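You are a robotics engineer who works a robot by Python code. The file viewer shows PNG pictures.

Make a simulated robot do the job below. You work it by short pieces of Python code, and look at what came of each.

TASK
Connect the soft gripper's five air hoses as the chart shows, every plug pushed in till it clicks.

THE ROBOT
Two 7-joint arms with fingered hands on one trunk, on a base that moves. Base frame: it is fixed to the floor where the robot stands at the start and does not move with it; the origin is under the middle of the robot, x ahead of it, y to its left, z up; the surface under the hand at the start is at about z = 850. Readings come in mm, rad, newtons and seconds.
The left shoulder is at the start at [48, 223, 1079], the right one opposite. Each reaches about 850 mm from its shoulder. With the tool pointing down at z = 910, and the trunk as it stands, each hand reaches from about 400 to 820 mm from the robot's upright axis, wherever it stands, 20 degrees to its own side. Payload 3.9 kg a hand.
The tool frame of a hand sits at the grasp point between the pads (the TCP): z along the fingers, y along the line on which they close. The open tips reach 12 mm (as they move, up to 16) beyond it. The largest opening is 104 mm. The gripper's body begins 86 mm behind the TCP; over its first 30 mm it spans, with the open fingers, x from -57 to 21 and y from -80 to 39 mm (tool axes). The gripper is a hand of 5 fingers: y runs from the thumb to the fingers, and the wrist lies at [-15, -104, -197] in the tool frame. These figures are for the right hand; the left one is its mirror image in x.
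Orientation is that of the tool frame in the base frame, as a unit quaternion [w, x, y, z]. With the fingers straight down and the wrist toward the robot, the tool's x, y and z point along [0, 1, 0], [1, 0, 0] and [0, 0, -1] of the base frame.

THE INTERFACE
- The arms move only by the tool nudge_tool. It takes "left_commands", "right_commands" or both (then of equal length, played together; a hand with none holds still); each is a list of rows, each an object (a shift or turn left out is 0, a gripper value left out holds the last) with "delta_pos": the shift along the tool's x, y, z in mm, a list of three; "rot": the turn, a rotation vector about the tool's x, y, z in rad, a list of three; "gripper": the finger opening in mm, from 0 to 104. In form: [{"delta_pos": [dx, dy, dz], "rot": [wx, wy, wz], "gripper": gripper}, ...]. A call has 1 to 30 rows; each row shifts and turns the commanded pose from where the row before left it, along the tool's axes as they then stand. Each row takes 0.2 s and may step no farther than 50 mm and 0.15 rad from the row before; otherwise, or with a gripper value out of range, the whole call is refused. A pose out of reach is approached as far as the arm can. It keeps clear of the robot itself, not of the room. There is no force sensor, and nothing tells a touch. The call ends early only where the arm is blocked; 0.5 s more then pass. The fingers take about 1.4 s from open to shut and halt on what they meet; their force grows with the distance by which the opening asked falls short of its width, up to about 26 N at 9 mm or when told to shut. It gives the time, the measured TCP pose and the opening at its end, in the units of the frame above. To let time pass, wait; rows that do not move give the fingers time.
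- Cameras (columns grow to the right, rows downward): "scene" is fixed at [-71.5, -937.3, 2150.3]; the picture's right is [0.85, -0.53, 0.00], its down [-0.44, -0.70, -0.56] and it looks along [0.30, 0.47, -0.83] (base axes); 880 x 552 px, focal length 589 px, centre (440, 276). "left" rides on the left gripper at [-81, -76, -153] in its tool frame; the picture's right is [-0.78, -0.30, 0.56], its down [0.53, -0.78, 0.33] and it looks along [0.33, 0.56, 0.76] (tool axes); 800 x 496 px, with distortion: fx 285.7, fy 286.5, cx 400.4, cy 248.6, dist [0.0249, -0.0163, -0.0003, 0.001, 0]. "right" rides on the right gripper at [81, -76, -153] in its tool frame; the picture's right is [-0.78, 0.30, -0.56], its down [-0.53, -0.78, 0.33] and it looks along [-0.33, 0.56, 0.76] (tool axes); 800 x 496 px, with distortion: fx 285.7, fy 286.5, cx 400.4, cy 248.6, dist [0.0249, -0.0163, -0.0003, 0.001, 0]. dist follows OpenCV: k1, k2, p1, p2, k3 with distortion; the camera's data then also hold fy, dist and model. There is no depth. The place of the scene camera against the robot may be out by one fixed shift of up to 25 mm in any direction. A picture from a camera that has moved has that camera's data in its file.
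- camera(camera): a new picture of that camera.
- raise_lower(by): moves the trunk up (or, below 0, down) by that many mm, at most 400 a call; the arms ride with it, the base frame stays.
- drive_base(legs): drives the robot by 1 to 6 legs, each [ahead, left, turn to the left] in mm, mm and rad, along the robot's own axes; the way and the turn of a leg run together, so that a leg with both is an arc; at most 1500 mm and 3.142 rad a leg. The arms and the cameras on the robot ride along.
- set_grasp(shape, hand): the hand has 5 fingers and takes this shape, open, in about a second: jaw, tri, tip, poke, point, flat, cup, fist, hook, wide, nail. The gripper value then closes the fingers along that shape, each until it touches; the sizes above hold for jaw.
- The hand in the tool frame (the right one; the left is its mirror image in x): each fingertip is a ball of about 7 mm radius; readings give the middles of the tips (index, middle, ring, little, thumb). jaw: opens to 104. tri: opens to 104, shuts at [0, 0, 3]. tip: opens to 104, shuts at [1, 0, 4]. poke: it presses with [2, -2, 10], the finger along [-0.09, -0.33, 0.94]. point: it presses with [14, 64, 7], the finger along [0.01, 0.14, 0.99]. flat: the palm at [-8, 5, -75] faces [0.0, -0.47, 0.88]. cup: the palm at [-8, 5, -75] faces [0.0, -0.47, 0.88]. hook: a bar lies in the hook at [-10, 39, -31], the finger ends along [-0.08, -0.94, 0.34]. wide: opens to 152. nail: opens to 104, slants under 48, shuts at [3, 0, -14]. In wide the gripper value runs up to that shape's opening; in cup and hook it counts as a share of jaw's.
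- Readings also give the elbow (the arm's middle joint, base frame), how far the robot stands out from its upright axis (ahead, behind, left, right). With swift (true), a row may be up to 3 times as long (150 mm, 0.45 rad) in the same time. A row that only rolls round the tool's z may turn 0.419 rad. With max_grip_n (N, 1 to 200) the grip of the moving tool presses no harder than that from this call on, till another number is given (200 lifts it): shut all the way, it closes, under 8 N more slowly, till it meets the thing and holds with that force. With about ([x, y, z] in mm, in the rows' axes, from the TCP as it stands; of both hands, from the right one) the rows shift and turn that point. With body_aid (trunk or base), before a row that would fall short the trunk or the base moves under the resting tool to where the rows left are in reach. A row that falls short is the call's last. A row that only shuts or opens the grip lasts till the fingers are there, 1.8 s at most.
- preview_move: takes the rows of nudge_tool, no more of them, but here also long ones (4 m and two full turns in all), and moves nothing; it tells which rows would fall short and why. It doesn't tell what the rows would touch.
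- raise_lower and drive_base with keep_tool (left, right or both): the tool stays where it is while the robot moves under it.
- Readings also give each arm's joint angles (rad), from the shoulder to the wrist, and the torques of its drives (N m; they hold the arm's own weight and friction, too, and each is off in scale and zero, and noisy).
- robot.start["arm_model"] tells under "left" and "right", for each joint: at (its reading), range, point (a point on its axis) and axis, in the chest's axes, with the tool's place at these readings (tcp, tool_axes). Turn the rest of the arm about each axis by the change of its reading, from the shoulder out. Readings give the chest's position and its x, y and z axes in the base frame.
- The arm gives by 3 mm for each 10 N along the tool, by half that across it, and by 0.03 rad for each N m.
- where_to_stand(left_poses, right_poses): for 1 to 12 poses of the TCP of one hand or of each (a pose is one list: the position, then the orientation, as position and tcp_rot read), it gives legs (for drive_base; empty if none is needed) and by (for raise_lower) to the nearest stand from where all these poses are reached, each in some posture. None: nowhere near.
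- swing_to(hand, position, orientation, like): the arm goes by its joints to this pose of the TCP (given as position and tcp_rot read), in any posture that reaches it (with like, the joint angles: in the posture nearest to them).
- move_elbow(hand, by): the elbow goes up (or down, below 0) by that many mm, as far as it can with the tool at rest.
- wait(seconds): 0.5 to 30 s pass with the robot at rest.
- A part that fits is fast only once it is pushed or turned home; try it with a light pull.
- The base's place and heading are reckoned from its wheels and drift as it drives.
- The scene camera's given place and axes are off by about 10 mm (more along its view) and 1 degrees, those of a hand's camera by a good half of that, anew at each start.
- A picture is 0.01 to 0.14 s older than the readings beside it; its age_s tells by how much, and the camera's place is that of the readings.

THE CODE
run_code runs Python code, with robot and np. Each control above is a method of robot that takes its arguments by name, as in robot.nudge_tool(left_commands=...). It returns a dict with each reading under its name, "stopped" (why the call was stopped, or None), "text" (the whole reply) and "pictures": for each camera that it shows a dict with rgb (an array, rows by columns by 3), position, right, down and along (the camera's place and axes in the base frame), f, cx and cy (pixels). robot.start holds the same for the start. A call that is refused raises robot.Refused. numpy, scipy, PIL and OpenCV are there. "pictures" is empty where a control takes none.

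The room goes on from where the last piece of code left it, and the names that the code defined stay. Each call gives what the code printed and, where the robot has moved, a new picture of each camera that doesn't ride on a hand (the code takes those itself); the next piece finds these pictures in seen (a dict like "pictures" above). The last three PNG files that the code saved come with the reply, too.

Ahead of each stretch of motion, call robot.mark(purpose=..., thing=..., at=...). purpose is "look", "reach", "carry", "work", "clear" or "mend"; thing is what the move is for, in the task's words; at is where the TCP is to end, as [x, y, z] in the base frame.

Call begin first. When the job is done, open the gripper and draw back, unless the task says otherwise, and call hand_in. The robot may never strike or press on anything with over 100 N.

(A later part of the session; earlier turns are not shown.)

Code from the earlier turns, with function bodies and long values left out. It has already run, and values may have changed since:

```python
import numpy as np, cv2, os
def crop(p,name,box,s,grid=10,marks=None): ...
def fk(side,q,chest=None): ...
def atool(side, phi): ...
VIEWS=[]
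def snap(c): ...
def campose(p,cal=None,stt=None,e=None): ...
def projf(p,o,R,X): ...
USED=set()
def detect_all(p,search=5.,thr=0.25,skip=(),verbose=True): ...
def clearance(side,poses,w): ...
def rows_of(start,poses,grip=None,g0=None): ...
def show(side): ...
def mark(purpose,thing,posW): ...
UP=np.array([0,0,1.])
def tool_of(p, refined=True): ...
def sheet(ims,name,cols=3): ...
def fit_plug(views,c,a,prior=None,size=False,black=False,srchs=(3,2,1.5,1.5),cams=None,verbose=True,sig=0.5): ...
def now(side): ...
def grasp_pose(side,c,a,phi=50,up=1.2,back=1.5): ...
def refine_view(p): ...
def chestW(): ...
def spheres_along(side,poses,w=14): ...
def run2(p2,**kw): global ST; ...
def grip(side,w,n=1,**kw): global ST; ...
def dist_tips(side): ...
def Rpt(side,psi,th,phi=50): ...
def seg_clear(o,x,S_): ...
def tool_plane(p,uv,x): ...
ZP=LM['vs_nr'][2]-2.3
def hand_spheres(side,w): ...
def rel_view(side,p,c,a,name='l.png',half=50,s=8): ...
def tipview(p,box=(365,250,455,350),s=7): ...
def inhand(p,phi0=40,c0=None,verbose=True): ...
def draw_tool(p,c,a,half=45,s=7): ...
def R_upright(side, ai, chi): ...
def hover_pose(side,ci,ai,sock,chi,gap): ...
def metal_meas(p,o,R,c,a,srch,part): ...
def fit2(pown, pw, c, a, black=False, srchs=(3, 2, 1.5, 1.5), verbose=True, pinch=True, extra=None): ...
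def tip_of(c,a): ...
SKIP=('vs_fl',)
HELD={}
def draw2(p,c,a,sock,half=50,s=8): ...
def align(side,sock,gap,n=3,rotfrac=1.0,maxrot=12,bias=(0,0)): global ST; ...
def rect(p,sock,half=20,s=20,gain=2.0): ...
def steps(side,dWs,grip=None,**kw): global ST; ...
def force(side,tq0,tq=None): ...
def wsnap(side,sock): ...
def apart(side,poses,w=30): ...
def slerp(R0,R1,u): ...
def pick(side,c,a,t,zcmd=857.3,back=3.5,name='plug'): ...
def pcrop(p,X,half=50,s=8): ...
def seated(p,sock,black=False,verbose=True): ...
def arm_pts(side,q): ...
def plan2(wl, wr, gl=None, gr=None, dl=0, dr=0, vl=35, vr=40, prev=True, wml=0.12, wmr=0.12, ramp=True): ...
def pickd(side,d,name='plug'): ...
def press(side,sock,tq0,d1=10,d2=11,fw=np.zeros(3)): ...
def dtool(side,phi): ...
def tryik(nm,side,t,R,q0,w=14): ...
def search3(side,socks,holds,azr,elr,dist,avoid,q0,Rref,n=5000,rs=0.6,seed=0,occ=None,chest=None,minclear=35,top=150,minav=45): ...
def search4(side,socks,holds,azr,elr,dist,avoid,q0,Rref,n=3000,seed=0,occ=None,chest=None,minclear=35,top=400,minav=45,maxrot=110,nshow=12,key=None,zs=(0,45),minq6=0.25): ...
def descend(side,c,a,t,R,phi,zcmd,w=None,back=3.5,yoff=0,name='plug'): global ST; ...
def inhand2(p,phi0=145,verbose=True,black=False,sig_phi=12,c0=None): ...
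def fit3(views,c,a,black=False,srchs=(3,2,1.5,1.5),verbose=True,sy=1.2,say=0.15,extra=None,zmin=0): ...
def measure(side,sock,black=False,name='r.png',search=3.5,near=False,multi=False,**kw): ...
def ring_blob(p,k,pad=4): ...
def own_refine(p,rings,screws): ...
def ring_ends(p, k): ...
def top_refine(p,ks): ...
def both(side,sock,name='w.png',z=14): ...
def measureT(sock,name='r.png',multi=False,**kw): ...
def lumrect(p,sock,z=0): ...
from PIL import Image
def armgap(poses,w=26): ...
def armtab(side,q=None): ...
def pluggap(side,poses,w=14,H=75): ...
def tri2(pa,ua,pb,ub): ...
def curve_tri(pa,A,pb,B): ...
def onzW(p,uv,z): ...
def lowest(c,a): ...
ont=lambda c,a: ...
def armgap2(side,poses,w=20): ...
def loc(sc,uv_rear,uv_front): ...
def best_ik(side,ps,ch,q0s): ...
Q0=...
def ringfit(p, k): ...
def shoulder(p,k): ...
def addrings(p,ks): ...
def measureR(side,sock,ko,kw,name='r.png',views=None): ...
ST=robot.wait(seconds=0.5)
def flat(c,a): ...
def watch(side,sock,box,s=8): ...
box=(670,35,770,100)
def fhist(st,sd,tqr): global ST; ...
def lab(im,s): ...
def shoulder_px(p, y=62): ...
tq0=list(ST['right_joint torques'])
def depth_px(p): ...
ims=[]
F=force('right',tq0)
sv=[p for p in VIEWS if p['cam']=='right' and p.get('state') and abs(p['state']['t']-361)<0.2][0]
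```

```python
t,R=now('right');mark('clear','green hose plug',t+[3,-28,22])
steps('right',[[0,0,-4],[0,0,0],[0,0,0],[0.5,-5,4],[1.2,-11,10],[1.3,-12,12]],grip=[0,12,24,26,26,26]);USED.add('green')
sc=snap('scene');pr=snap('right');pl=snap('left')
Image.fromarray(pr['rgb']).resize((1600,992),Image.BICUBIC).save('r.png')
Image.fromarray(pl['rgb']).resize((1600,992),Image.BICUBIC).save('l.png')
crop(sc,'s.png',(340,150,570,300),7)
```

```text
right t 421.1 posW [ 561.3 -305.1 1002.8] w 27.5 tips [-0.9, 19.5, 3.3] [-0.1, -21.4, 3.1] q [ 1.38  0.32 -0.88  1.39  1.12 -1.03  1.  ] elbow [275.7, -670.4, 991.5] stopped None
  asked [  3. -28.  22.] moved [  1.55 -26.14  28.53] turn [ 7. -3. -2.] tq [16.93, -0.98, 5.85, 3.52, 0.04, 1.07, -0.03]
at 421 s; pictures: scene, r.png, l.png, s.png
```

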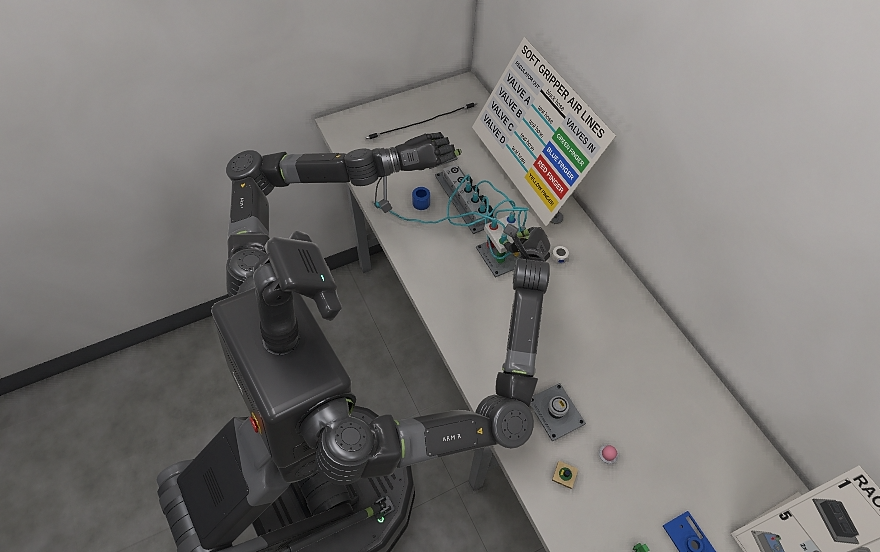

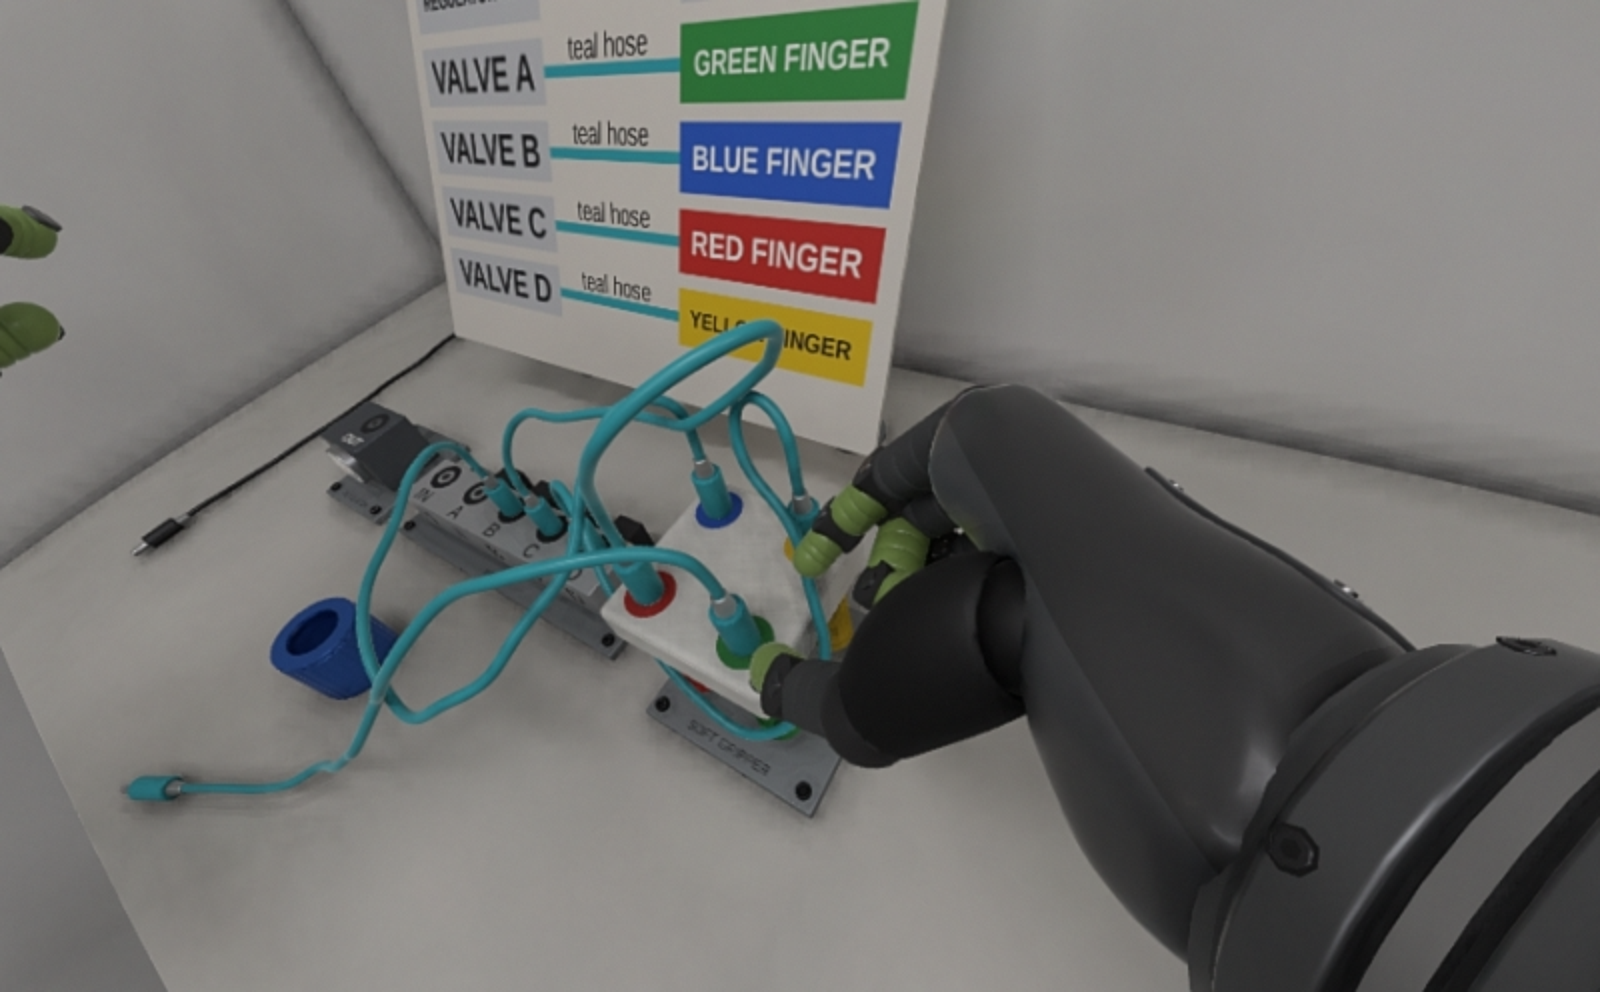

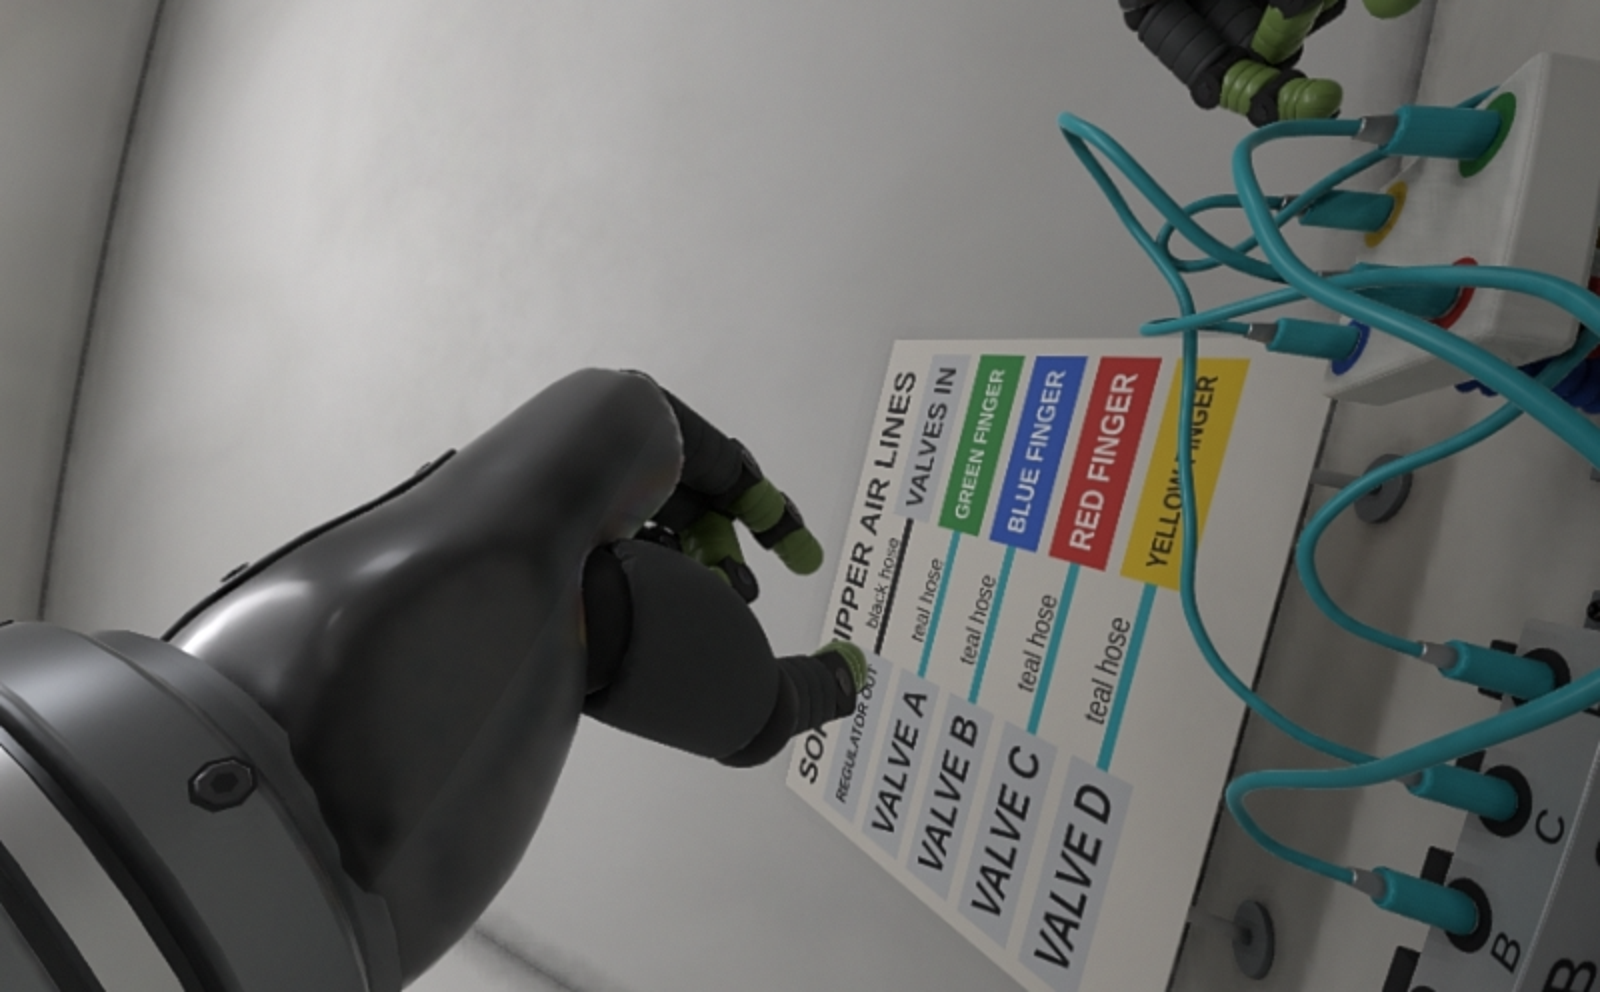

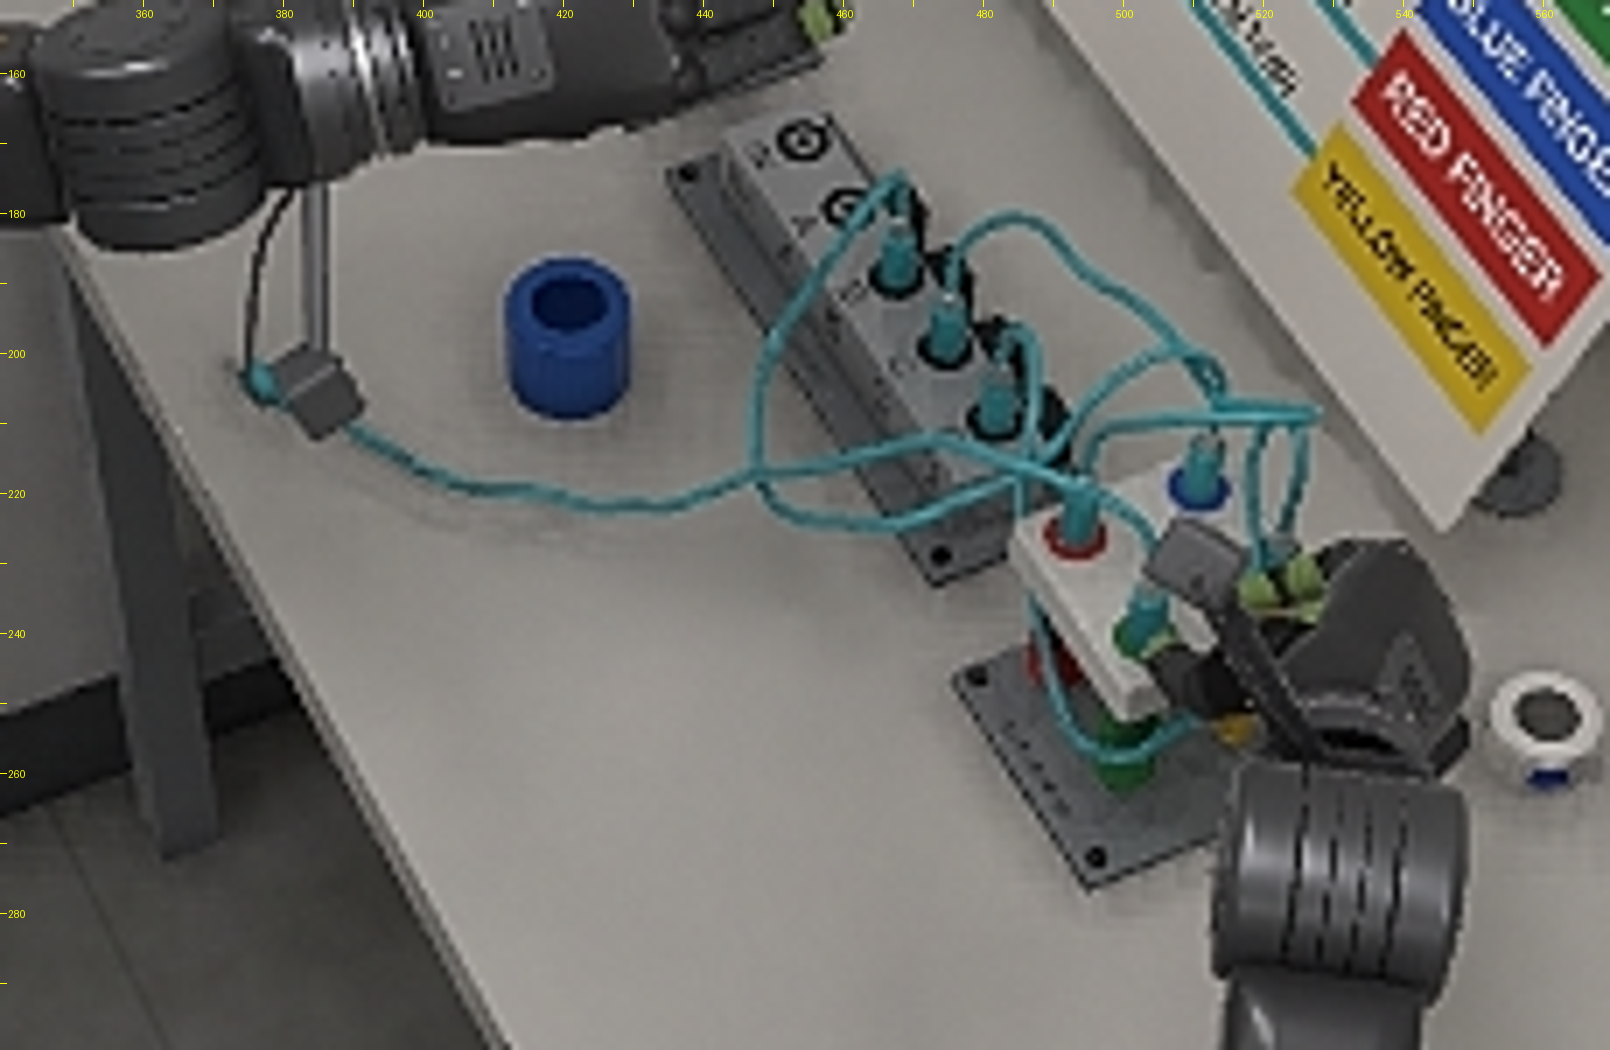

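```python
for p,ks in((pr,['red','blue','green']),(pl,['blue','yellow','green'])):
    detect_all(p,3.5,skip=SKIP,verbose=False);addrings(p,ks)
for k in['green','blue','yellow','red']: print(k,shoulder(pl,k),shoulder(pr,k))
for k in['B','C','D']: print(k,shoulder(pl,k))
```

```text
  view 330 n 11 res [0.3 0.4 0.3 0.3 0.9 1.9 0.2 0.2 0.7 0.3 0.8] e [ 0.3 -0.2 -1.1] [ 1.07 -0.3   1.33]
  view 331 n 3 res [1.8 0.2 1.2] e [-1.6  0.3  0.8] [-1.41  0.81 -1.43]
green (np.float64(24.88), 24) (np.float64(23.42), 20)
blue (np.float64(25.06), 27) (np.float64(24.02), 23)
yellow (np.float64(25.76), 23) (np.float64(16.91), 11)
red (np.float64(25.99), 12) (np.float64(26.59), 15)
B (np.float64(24.97), 25)
C (np.float64(25.31), 16)
D (np.float64(24.64), 18)
at 421 s; pictures: none, as the robot has not moved
```

```python
A=np.array([(715,590),(690,562),(650,552),(600,557),(540,570),(470,588),(430,610),(400,650)])/2
B=np.array([(1360,127),(1300,128),(1255,140),(1242,175),(1255,225),(1290,270),(1350,305),(1450,360),(1600,445)])/2
Bd=np.concatenate([np.linspace(B[i],B[i+1],20) for i in range(len(B)-1)])
GH=[]
for u in A:
    r=[tri2(pr,u,pl,b) for b in Bd];j=np.argmin([x[1] for x in r]);GH.append(r[j][0]);print(u,r[j][0].round(),round(r[j][1],1))
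GH=np.array(GH);GHd=np.concatenate([np.linspace(GH[i],GH[i+1],8) for i in range(5)])
def curvegap(side,poses,w,Cd,rh=2.7):
    A,ra=spheres_along(side,poses,w);d=np.linalg.norm(A[:,None]-Cd[None],axis=2)-ra[:,None]-rh;i,j=np.unravel_index(d.argmin(),d.shape);return round(d.min()),int(i%24),Cd[j].round()
keepU=set(USED);USED.discard('red')
for chi in(125,110,97,85,70,55,30,0):
  for phi in(25,46,70):
    ai=atool('right',phi);ci=np.array([0.8,0.4,4.0])+ai*5
    P_=hover_pose('right',ci,ai,'red',chi,-12)
    print(chi,phi,pluggap('right',[P_],20,H=60),curvegap('right',[P_],20,GHd),clearance('right',[P_],20))
USED.update(keepU)
```

```text
[357.5 295. ] [ 558. -272.  997.] 0.0
[345. 281.] [ 557. -268. 1014.] 0.1
[325. 276.] [ 551. -260. 1024.] 0.0
[300.  278.5] [ 543. -247. 1027.] 0.1
[270. 285.] [ 541. -207. 1004.] 0.0
[235. 294.] [ 522. -200. 1016.] 0.0
[215. 305.] [ 507. -217. 1036.] 0.0
[200. 325.] [ 498. -172.  996.] 0.1
125 25 {'blue': (-9, -6), 'yellow': (-25, -29), 'green': (-5, -12)} (-10, 6, array([ 558., -272.,  997.])) {'stand': (-11.1, 0, 13)}
125 46 {'blue': (-5, -4), 'yellow': (0, -26), 'green': (9, -9)} (-11, 6, array([ 557., -268., 1012.])) {'stand': (10.3, 0, 1)}
125 70 {'blue': (5, -1), 'yellow': (13, 4), 'green': (21, 7)} (-10, 6, array([ 547., -253., 1026.])) {'stand': (10.8, 0, 1)}
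110 25 {'blue': (1, 5), 'yellow': (-20, -21), 'green': (1, -1)} (-1, 6, array([ 558., -271., 1000.])) {'stand': (-11.1, 0, 13)}
110 46 {'blue': (2, 3), 'yellow': (-10, -23), 'green': (12, 3)} (-1, 6, array([ 554., -263., 1020.])) {'stand': (10.3, 0, 1)}
110 70 {'blue': (7, 2), 'yellow': (9, -2), 'green': (16, 5)} (-6, 6, array([ 543., -247., 1027.])) {'stand': (10.8, 0, 1)}
97 25 {'blue': (12, 15), 'yellow': (-6, -5), 'green': (-2, 0)} (2, 16, array([ 558., -272.,  997.])) {'stand': (-11.1, 0, 13)}
97 46 {'blue': (11, 12), 'yellow': (-1, -8), 'green': (0, -8)} (-3, 16, array([ 557., -268., 1014.])) {'stand': (10.3, 0, 1)}
97 70 {'blue': (12, 8), 'yellow': (10, 3), 'green': (8, -3)} (-2, 6, array([ 543., -241., 1024.])) {'stand': (10.8, 0, 1)}
85 25 {'blue': (18, 21), 'yellow': (7, 10), 'green': (-11, -8)} (-5, 16, array([ 558., -272.,  997.])) {'stand': (-11.1, 0, 13)}
85 46 {'blue': (17, 19), 'yellow': (7, 6), 'green': (-9, -17)} (-10, 16, array([ 557., -268., 1014.])) {'stand': (10.3, 0, 1)}
85 70 {'blue': (17, 12), 'yellow': (15, 13), 'green': (4, -9)} (-7, 14, array([ 553., -262., 1021.])) {'stand': (10.8, 0, 1)}
70 25 {'blue': (22, 26), 'yellow': (15, 18), 'green': (-10, -9)} (-7, 16, array([ 558., -272.,  997.])) {'stand': (-11.1, 0, 13)}
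70 46 {'blue': (21, 24), 'yellow': (17, 19), 'green': (-4, -20)} (-14, 16, array([ 557., -268., 1014.])) {'stand': (10.3, 0, 1)}
70 70 {'blue': (19, 18), 'yellow': (22, 21), 'green': (6, -8)} (-11, 16, array([ 551., -260., 1024.])) {'stand': (10.8, 0, 1)}
55 25 {'blue': (25, 29), 'yellow': (24, 28), 'green': (-12, -8)} (0, 16, array([ 558., -272.,  997.])) {'stand': (-11.1, 0, 13)}
55 46 {'blue': (26, 29), 'yellow': (24, 27), 'green': (-12, -11)} (-9, 16, array([ 554., -263., 1020.])) {'stand': (10.3, 0, 1)}
55 70 {'blue': (22, 25), 'yellow': (26, 26), 'green': (3, -6)} (-13, 16, array([ 550., -258., 1025.])) {'stand': (10.8, 0, 1)}
30 25 {'blue': (31, 35), 'green': (-6, -3)} (0, 3, array([ 558., -271., 1000.])) {'stand': (-1.2, 0, 11)}
30 46 {'blue': (31, 35), 'green': (-4, -3)} (-9, 6, array([ 522., -200., 1016.])) {'stand': (10.3, 0, 1)}
30 70 {'blue': (31, 34), 'yellow': (39, 36), 'green': (7, 1)} (-14, 16, array([ 543., -247., 1027.])) {'stand': (10.8, 0, 1)}
0 25 {'blue': (39, 43), 'green': (16, 20)} (7, 6, array([ 525., -201., 1014.])) {'stand': (9.8, 0, 1)}
0 46 {'blue': (39, 43), 'green': (16, 16)} (3, 6, array([ 525., -201., 1014.])) {'stand': (10.3, 0, 1)}
0 70 {'blue': (40, 43), 'green': (15, 11)} (-4, 16, array([ 543., -241., 1024.])) {'stand': (10.8, 0, 1)}
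at 421 s; pictures: none, as the robot has not moved
```

```python
c,a=loc(pr,(89,395),(65,394));print(c,np.degrees(np.arctan2(a[1],a[0])))
c,a=fit_plug([pr],c,a,prior=flat,srchs=(5,3,2,1.5));h1a=(c,a)
sheet([draw2(pr,c,a,c),draw2(sc,c,a,c,half=25,s=16)],'r.png')
```

```text
[381.91   75.811 856.146] 112.41119645498712
plug [383.61  74.5  856.13] [-0.409  0.913 -0.   ] az 114.1 n [34] rms 0.44 sd [0.26 0.61 0.2  0.33 0.22]
at 421 s; pictures: r.png
```

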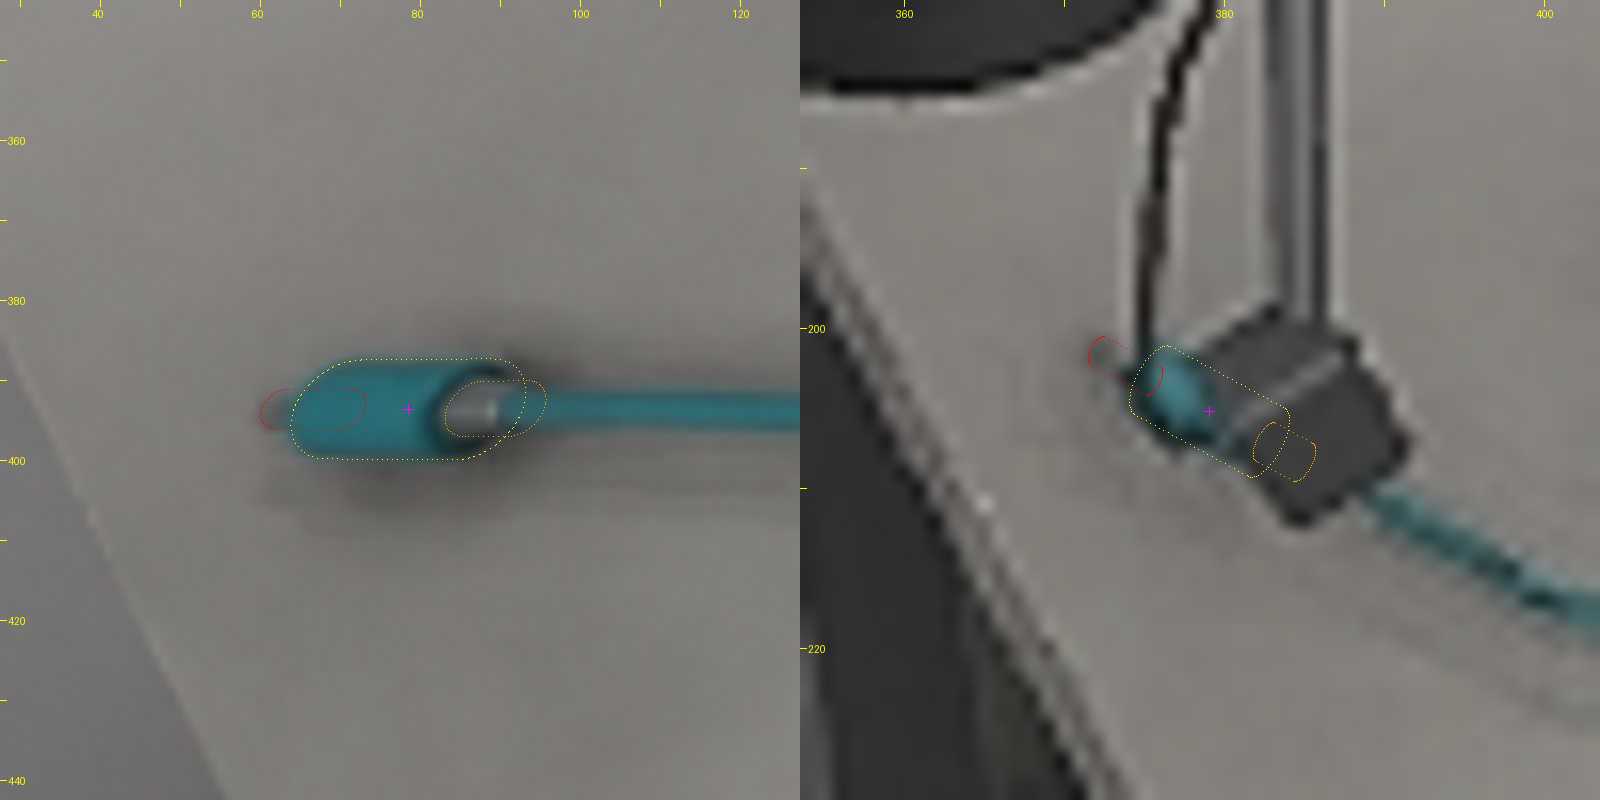

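```python
def poly(P,step=12):
    P=np.array(P,float);return np.concatenate([np.linspace(P[i],P[i+1],max(2,int(np.linalg.norm(P[i+1]-P[i])/step))) for i in range(len(P)-1)])
HO={'red':poly([(612,-73,925),(615,-85,990),(620,-130,1020),(620,-220,1050),(605,-285,1105),(590,-275,1110),(570,-232,1040),(564,-221,995)]),
'yel':poly([(611,-278,995),(610,-275,1040),(608,-258,1045),(607,-254,1017),(582,-278,986),(554,-295,958),(530,-260,905),(545,-200,935),(590,-140,985),(607,-115,925)]),
'blue':poly([(616,-31,925),(600,-35,975),(540,-55,950),(495,-90,895),(520,-150,890),(560,-190,980),(600,-215,1040),(616,-226,995)]),
'green':poly([(558,-272,997),(543,-247,1027),(522,-200,1010),(490,-120,920),(450,-50,855),(390,60,853)])}
allH=np.concatenate(list(HO.values()))
im=Image.fromarray(pr['rgb']).resize((1600,992));from PIL import ImageDraw
d=ImageDraw.Draw(im)
for uv in projf(pr,*campose(pr),allH)[0]: d.ellipse([uv[0]*2-2,uv[1]*2-2,uv[0]*2+2,uv[1]*2+2],fill='red')
im.crop((100,250,1000,850)).save('r.png')
c,a=h1a;pg,Rg=grasp_pose('left',c,a,phi=50,up=0,back=4)
ch=chestW();print(best_ik('left',(pg,Rg),ch,Q0['left']+[ST['left_joint angles']])[:3])
ciL=np.array([2.5,0.0,6.5]);aiL=atool('left',45)
holdA=[hover_pose('left',ciL,aiL,'A',-26,g) for g in(12,3)]
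print(best_ik('left',holdA[0],ch,Q0['left'])[:3],clearance('left',holdA,24),pluggap('left',holdA,24))
carry=[((385,70,900),Rpt('left',114,12)),((430,50,965),Rpt('left',130,40)),((520,25,985),Rpt('left',148,70))]
SA=spheres_along('left',holdA+carry[1:]+[(pg,Rg)],24)
qA=best_ik('left',holdA[0],ch,Q0['left'])[0];ptsA=fk('left',qA,ch)[2]
arm=np.linspace(ptsA[3],ptsA[5],8)
av=(np.r_[SA[0],allH,arm],np.r_[SA[1],[-15]*len(allH),[55]*8])
G4=search4('right',['A'],[holdA],(-165,-95),(14,42),(200,400),av,ST['right_joint angles'],now('right')[1],n=2500,occ=['B','C'],minav=40,maxrot=100)
```

```text
(array([ 1.857,  0.928, -2.033,  1.937,  0.721, -1.877,  1.119]), np.float64(2.0480238670579116e-13), np.float64(0.13029361285251495))
(array([ 1.388,  0.925, -1.152,  1.529,  0.576, -1.14 ,  2.056]), np.float64(4.711316712335369e-13), np.float64(0.8667007720148885)) {'valves': (24.4, 1, 1)} {'B': (12, 15)}
0 t [ 629. -130. 1112.] z [ 0.72  0.41 -0.56] mm/px 0.80 el 39 az -129 d 347 [ 450. -193. 1112.] clr 136 los 3 av 59 q [ 1.7 -0.1 -1.3  0.9  0.8 -0.3  0.3] [ 295. -524. 1093.] rot 85
1 t [ 600. -145. 1098.] z [ 0.77  0.3  -0.56] mm/px 0.81 el 37 az -139 d 349 [ 411. -170. 1102.] clr 120 los 5 av 43 q [ 1.7 -0.  -1.3  1.2  0.1 -0.7  0.9] [ 298. -542. 1070.] rot 79
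2 t [ 604. -182. 1088.] z [ 0.77  0.23 -0.59] mm/px 0.82 el 35 az -135 d 358 [ 414. -194. 1098.] clr 104 los 5 av 43 q [ 1.6  0.  -1.3  1.3  0.2 -0.7  0.9] [ 299. -567. 1063.] rot 77
3 t [ 416. -204.  915.] z [-0.26  0.77 -0.58] mm/px 0.85 el 33 az -120 d 367 [ 466. -256. 1091.] clr 41 los 6 av 40 q [ 1.5  0.2 -1.3  1.5  1.3 -1.4  2.2] [ 294. -608. 1025.] rot 57
4 t [ 584. -200. 1100.] z [ 0.79 -0.14 -0.6 ] mm/px 0.82 el 36 az -140 d 365 [ 394. -178. 1105.] clr 121 los 6 av 45 q [ 1.8 -0.  -1.4  1.3  0.4 -1.1  0.6] [ 295. -542. 1123.] rot 92
5 t [ 464. -200.  908.] z [-0.01  0.71 -0.7 ] mm/px 0.93 el 34 az -124 d 359 [ 455. -233. 1095.] clr 38 los 5 av 50 q [ 1.5  0.1 -1.3  1.5  0.9 -1.4  2.2] [ 292. -584. 1009.] rot 45
6 t [ 583. -153. 1105.] z [ 0.78  0.3  -0.54] mm/px 0.86 el 36 az -140 d 365 [ 394. -178. 1105.] clr 123 los 6 av 46 q [ 1.6  0.  -1.3  1.3  0.1 -0.7  0.9] [ 299. -557. 1066.] rot 79
7 t [ 481. -232.  970.] z [ 0.28  0.3  -0.91] mm/px 0.92 el 39 az -139 d 381 [ 395. -180. 1132.] clr 37 los 4 av 48 q [ 1.8  0.  -1.5  1.6  0.8 -1.6  2. ] [ 299. -562. 1105.] rot 41
8 t [ 585. -130. 1046.] z [ 0.54  0.54 -0.64] mm/px 1.00 el 37 az -139 d 352 [ 408. -171. 1104.] clr 80 los 5 av 44 q [ 1.5 -0.  -1.2  1.2  0.2 -0.6  1.2] [ 294. -542. 1026.] rot 52
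9 t [ 566. -182. 1098.] z [ 0.77 -0.08 -0.63] mm/px 0.92 el 36 az -143 d 375 [ 376. -169. 1110.] clr 118 los 6 av 42 q [ 1.8 -0.  -1.4  1.3  0.4 -1.1  0.6] [ 295. -540. 1124.] rot 89
10 t [ 602. -122. 1080.] z [ 0.59  0.54 -0.6 ] mm/px 0.98 el 33 az -126 d 356 [ 443. -226. 1088.] clr 107 los 6 av 42 q [ 1.6 -0.1 -1.2  0.9  1.7 -0.3 -0.8] [ 296. -529. 1060.] rot 89
11 t [ 411. -220.  930.] z [-0.33  0.77 -0.54] mm/px 0.94 el 33 az -118 d 390 [ 465. -277. 1104.] clr 56 los 6 av 59 q [ 1.5  0.2 -1.2  1.5  1.4 -1.3  2. ] [ 291. -630. 1023.] rot 53
51
at 421 s; pictures: r.png
```

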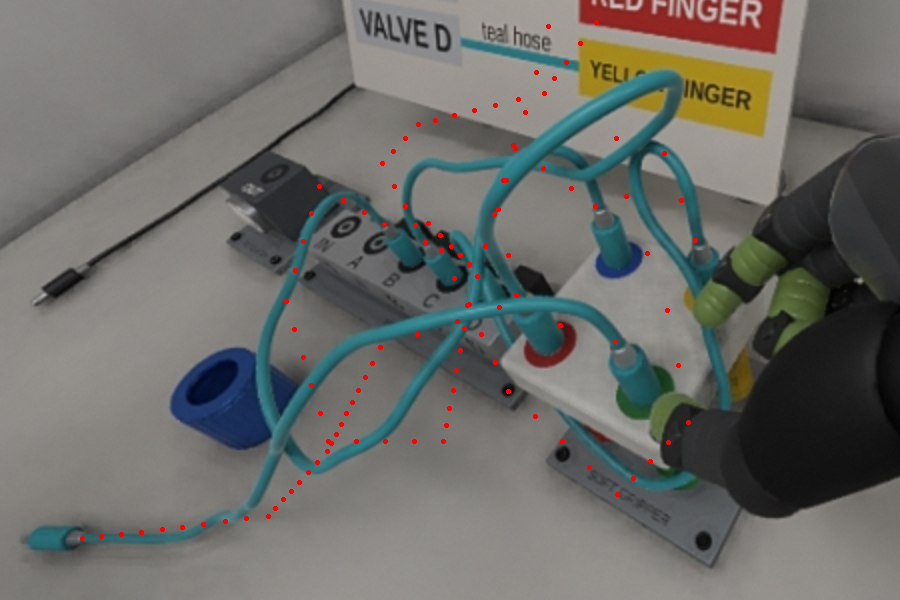

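```python
WA=(G4[2][1],G4[2][2])
tl,Rl=now('left');tr,Rr=now('right')
wl=[((470,10,1070),slerp(Rl,Rg,0.3)),((400,62,950),slerp(Rl,Rg,0.85)),(pg+UP*20,Rg)]
wr=[((525,-315,1050),slerp(Rr,WA[1],0.15)),((530,-255,1120),slerp(Rr,WA[1],0.6)),WA]
p2=plan2(wl,wr,gl=28,gr=None,dr=2,vl=32,vr=30)
print('hoses R',curvegap('right',p2[3][4:],26,allH),'L',curvegap('left',p2[2],28,np.r_[HO['blue'],HO['green'][:-8]]))
print([curvegap('right',[q],26,allH)[0] for q in p2[3]])
```

```text
16 rows; L {'table': (19.3, 15, 1), 'ring': (25.0, 15, 4)} R {'stand': (34.0, 1, 1)} hands apart 43 at 15
every row is in reach
hoses R (27, 1, array([ 620., -205., 1045.])) L (71, 4, array([443., -38., 855.]))
[15, 15, 25, 36, 54, 50, 41, 36, 37, 43, 47, 46, 36, 33, 32, 27]
at 421 s; pictures: scene
```

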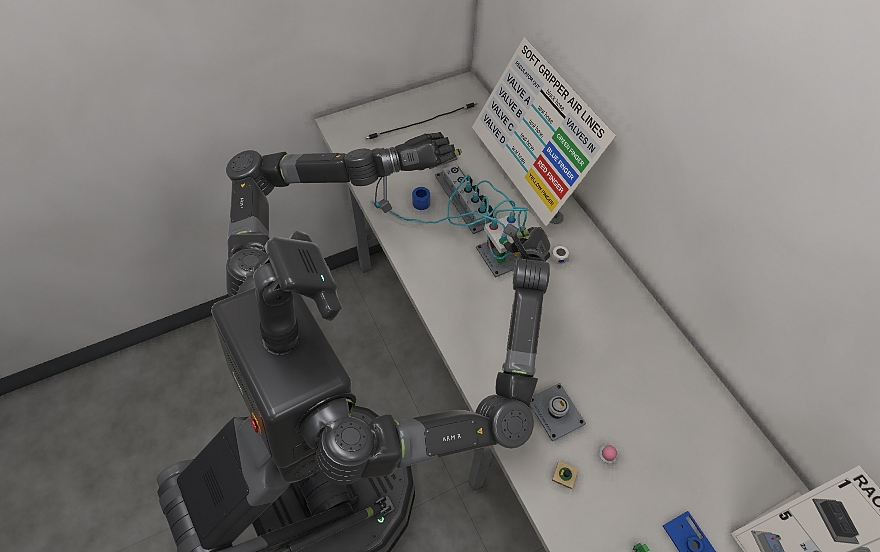

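```python
mark('reach','green hose plug for valve A',pg+UP*20)
run2(p2)
sc=snap('scene');pl=snap('left');pr=snap('right')
detect_all(pr,3.5,skip=SKIP,verbose=False);refine_view(pr);detect_all(pl,3.5,skip=SKIP,verbose=False);refine_view(pl)
c0_,a0_=h1a
c,a=fit_plug([pl],c0_,a0_,prior=lambda c,a:[a[2]/0.01,(c-c0_)@a0_/1.0,(c[2]-ZP)/0.7],srchs=(6,4,3,2,1.5))
t,R=tool_of(pl);T=np.array(ST['left_fingertips']);tipsW=t+T[[0,4]]@R.T;print('from tips',((c-tipsW.mean(0))@np.c_[a,np.cross(UP,a),UP]).round(1))
uv=projf(sc,*campose(sc),tipsW)[0]
sheet([draw2(pl,c,a,c),draw2(sc,c,a,c,half=25,s=16)],'l.png');print(uv)
Image.fromarray(pr['rgb']).resize((1600,992),Image.BICUBIC).save('r.png')
```

```text
left t 424.8 posW [386.4  69.7 877.1] w 26.6 tips [0.4, 20.6, 3.9] [-0.1, -22.5, 2.7] q [ 1.58  0.99 -1.63  1.96  0.56 -2.02  0.93] elbow [168.5, 126.7, 1055.2] stopped None
  err [-0.1  3.  -2. ] [ 1. -3.  0.]
right t 424.8 posW [ 604.1 -181.2 1086.5] w 27.3 tips [-0.9, 19.5, 3.3] [-0.1, -21.4, 3.1] q [ 1.61  0.03 -1.26  1.3   0.16 -0.75  0.82] elbow [294.7, -571.0, 1055.4] stopped None
  err [ 1.3 -0.  -2.1] [-4. -1.  3.]
  view 334 n 2 res [0.2 0.3] e [ 0.6 -1.2  1.1] [-0.45 -0.75 -0.38]
  view 333 n 2 res [5.  1.5] e [ 0.7 -0.6  0.3] [-0.24 -0.63  0.49]
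plug [384.36  80.49 854.74] [-0.394  0.919  0.002] az 113.2 n [39] rms 1.06 sd [0.29 2.27 0.62 0.41 0.16] 
from tips [  6.7  -1.4 -19.8]
[[383.821 196.024]
 [374.993 205.716]]
at 425 s; pictures: scene, l.png, r.png
```

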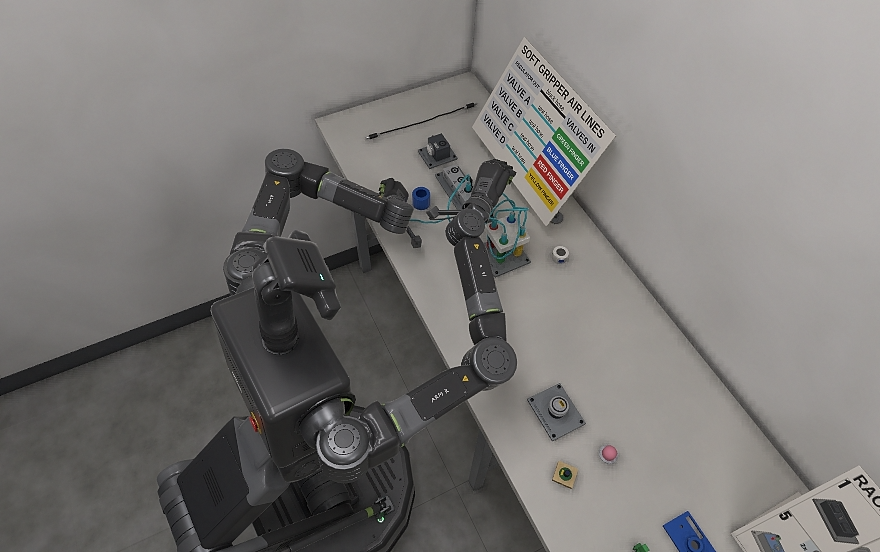

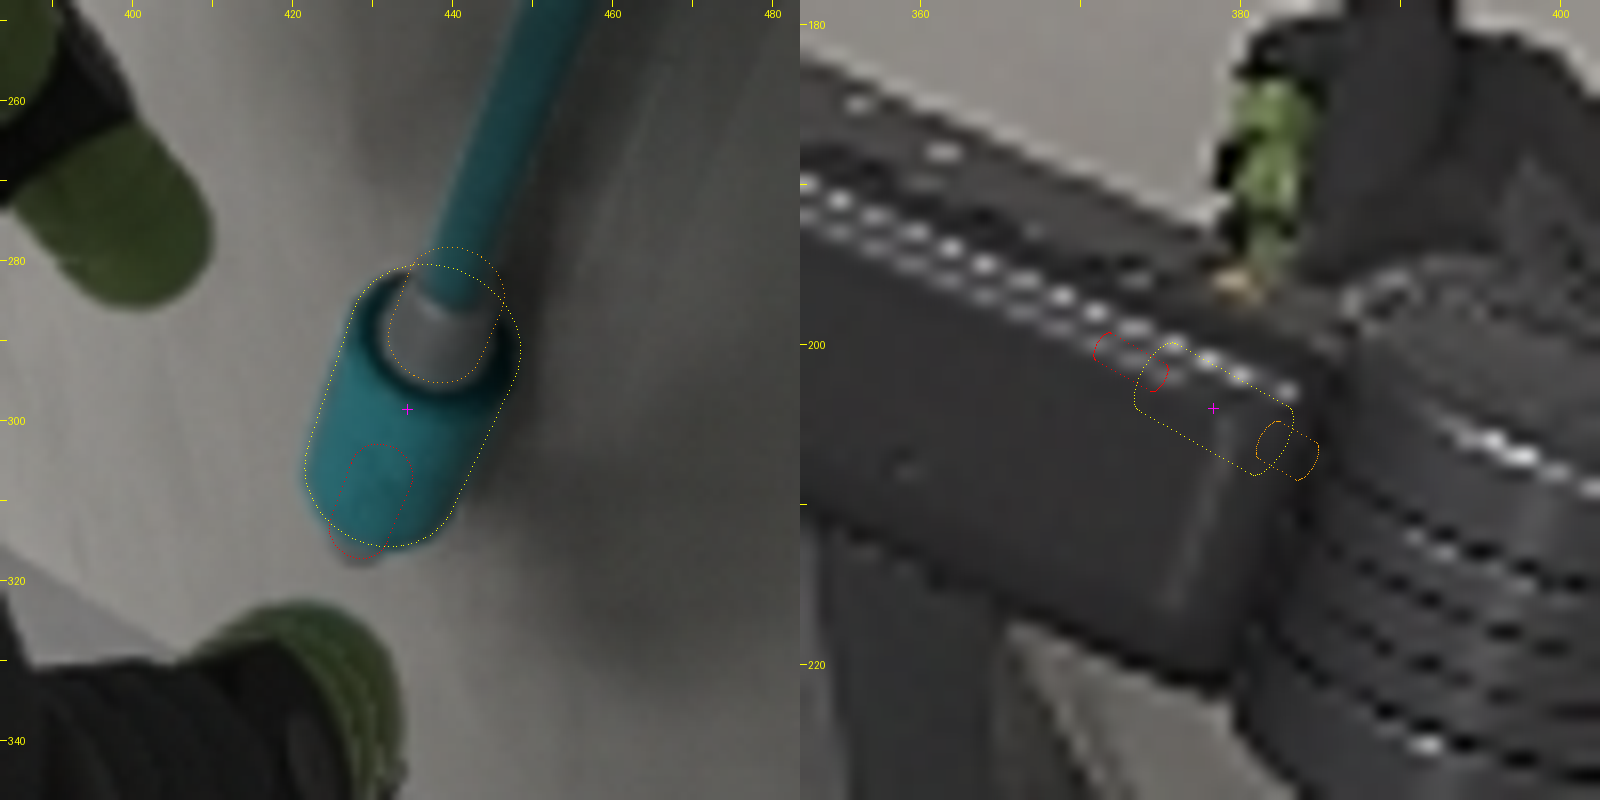

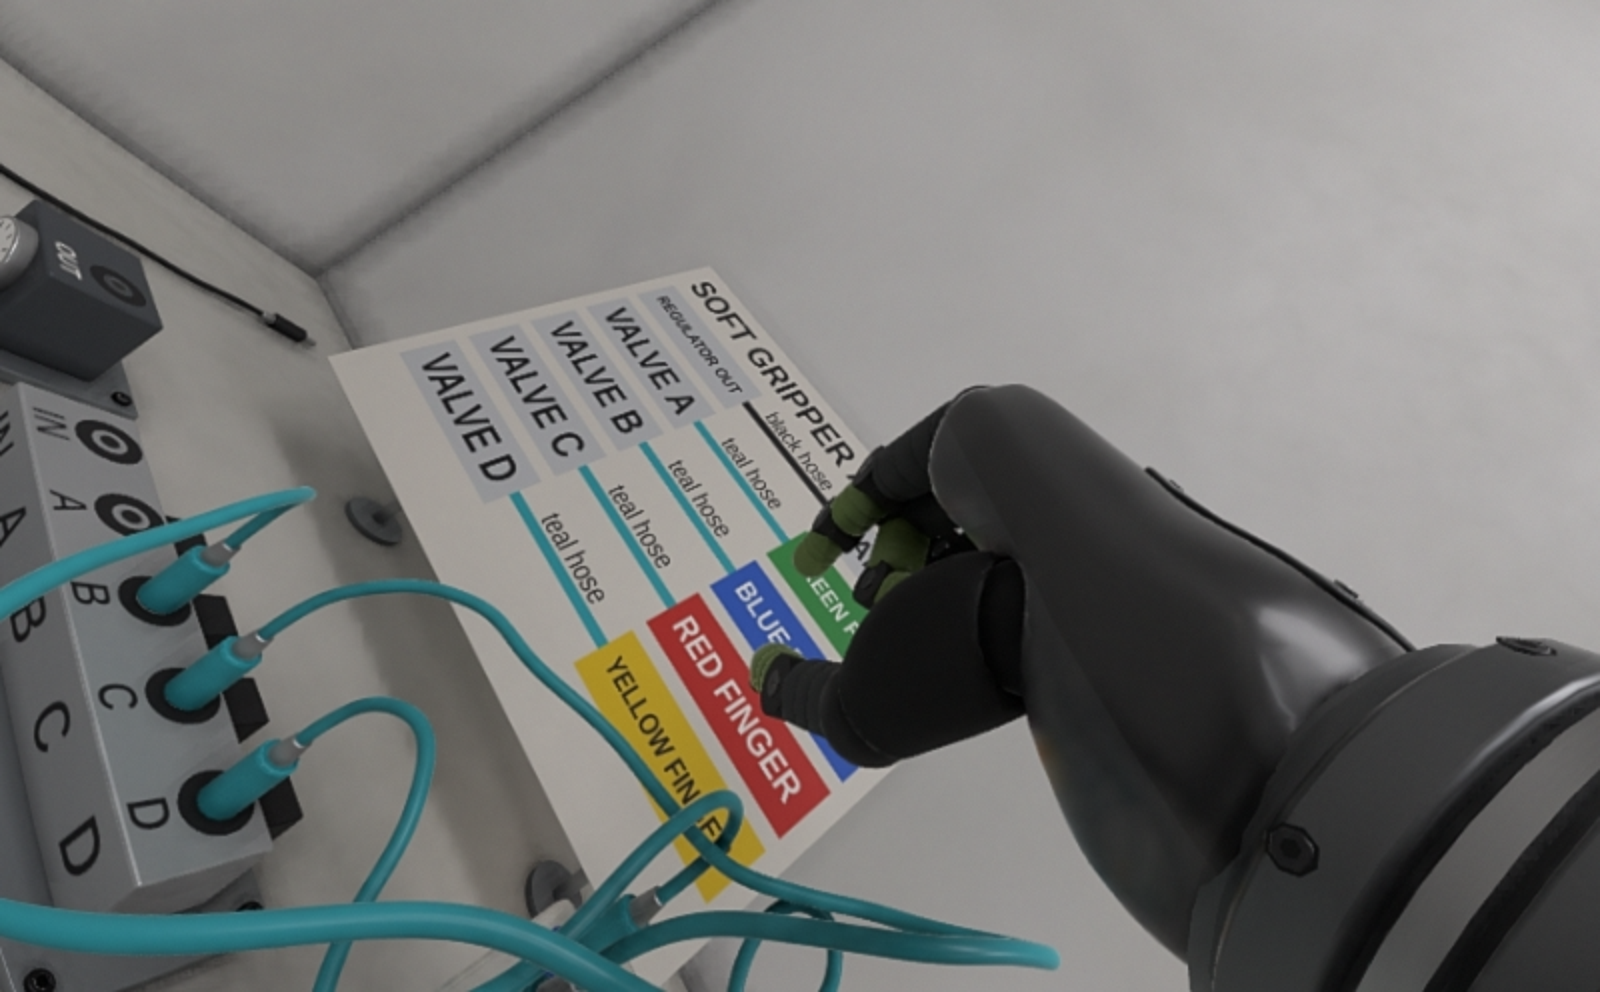

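```python
t,R=now('left');d_=np.array([-0.3,1.0,-21.0])
poses=[(t+d_*[u,u,v],R) for u,v in[(0.6,0.2),(0.95,0.45),(1,0.68),(1,0.87),(1,1)]]
rows=rows_of((t,R),poses,24);print(robot.preview_move(left_commands=rows)['text'][:300])
mark('reach','green hose plug for valve A',t+d_);tq=ST['left_joint torques']
ST=robot.nudge_tool(left_commands=rows);show('left');print(force('left',tq))
pl=snap('left');crop(pl,'l.png',(360,250,460,350),8)
```

```text
every row is in reach
left fingertips at the last pose, as now bent (base frame): [[408.0, 75.0, 854.0], [399.0, 35.0, 894.0], [394.0, 37.0, 911.0], [392.0, 39.0, 925.0], [369.0, 57.0, 854.0]]
left t 426.1 posW [387.4  71.  860.7] w 22.3 tips [-0.5, 18.3, 3.4] [0.1, -20.8, 2.8] q [ 1.54  0.98 -1.64  1.94  0.53 -1.99  0.95] elbow [165.0, 126.1, 1048.5] stopped None
(array([-0.2,  0.8,  6.7]), 6.6)
at 426 s; pictures: scene, l.png
```

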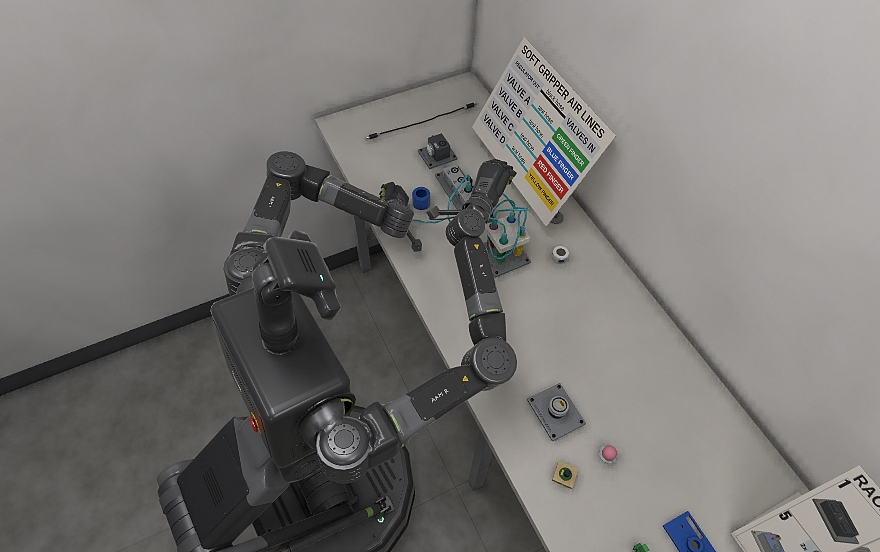

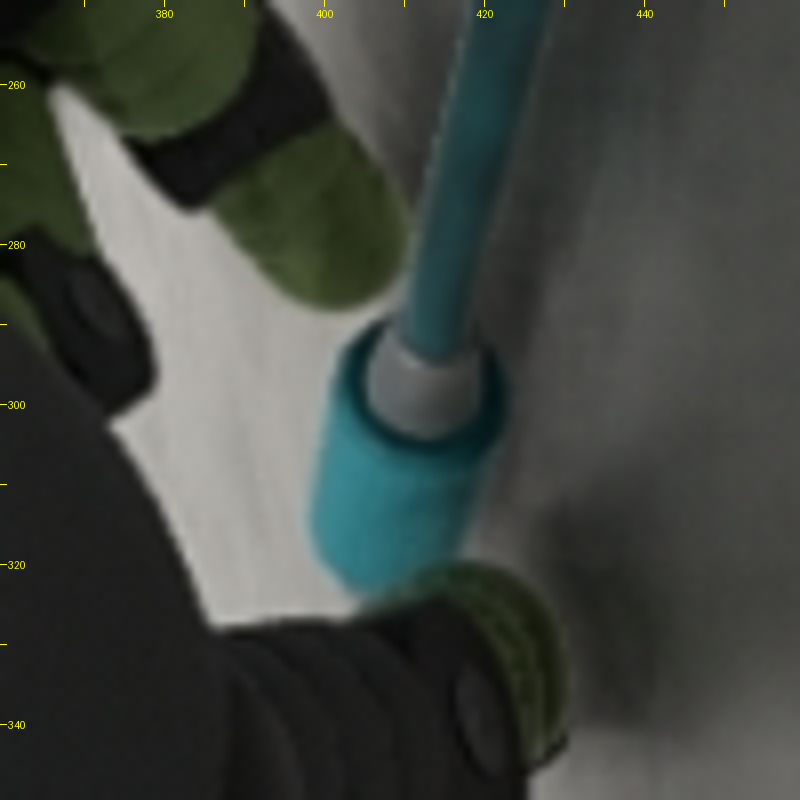

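```python
grip('left',0,n=5,max_grip_n=6);D=dist_tips('left');print('D',D)
if 22<D<28:
    t,R=now('left');mark('carry','green hose plug for valve A',t+UP*30)
    steps('left',[[0,0,4],[0,0,10],[0,0,16]],max_grip_n=8);print('D',dist_tips('left'))
pl=snap('left');t,R=tool_of(pl);HELD['c']=np.array([2.0,0.0,7.0]);HELD['a']=atool('left',47)
sheet([draw2(pl,t+R@HELD['c'],R@HELD['a'],t)],'l.png')
```

```text
left t 427.7 posW [387.9  70.8 861.6] w 5.1 tips [-0.1, 14.8, 6.1] [0.5, -10.4, 3.7] q [ 1.55  0.98 -1.64  1.94  0.52 -1.99  0.96] elbow [163.2, 123.6, 1046.3] stopped None
D 25.3
left t 428.8 posW [386.8  70.7 887.6] w 3.5 tips [0.2, 12.0, 4.5] [0.6, -12.7, 3.8] q [ 1.64  1.   -1.66  1.97  0.59 -2.01  0.92] elbow [162.1, 125.4, 1067.2] stopped None
  asked [ 0  0 30] moved [-2.26 -0.29 25.42] turn [-5. 10.  0.] tq [12.48, 0.72, 5.93, -0.01, -0.94, -0.3, 0.05]
D 24.7
at 429 s; pictures: scene, l.png
```

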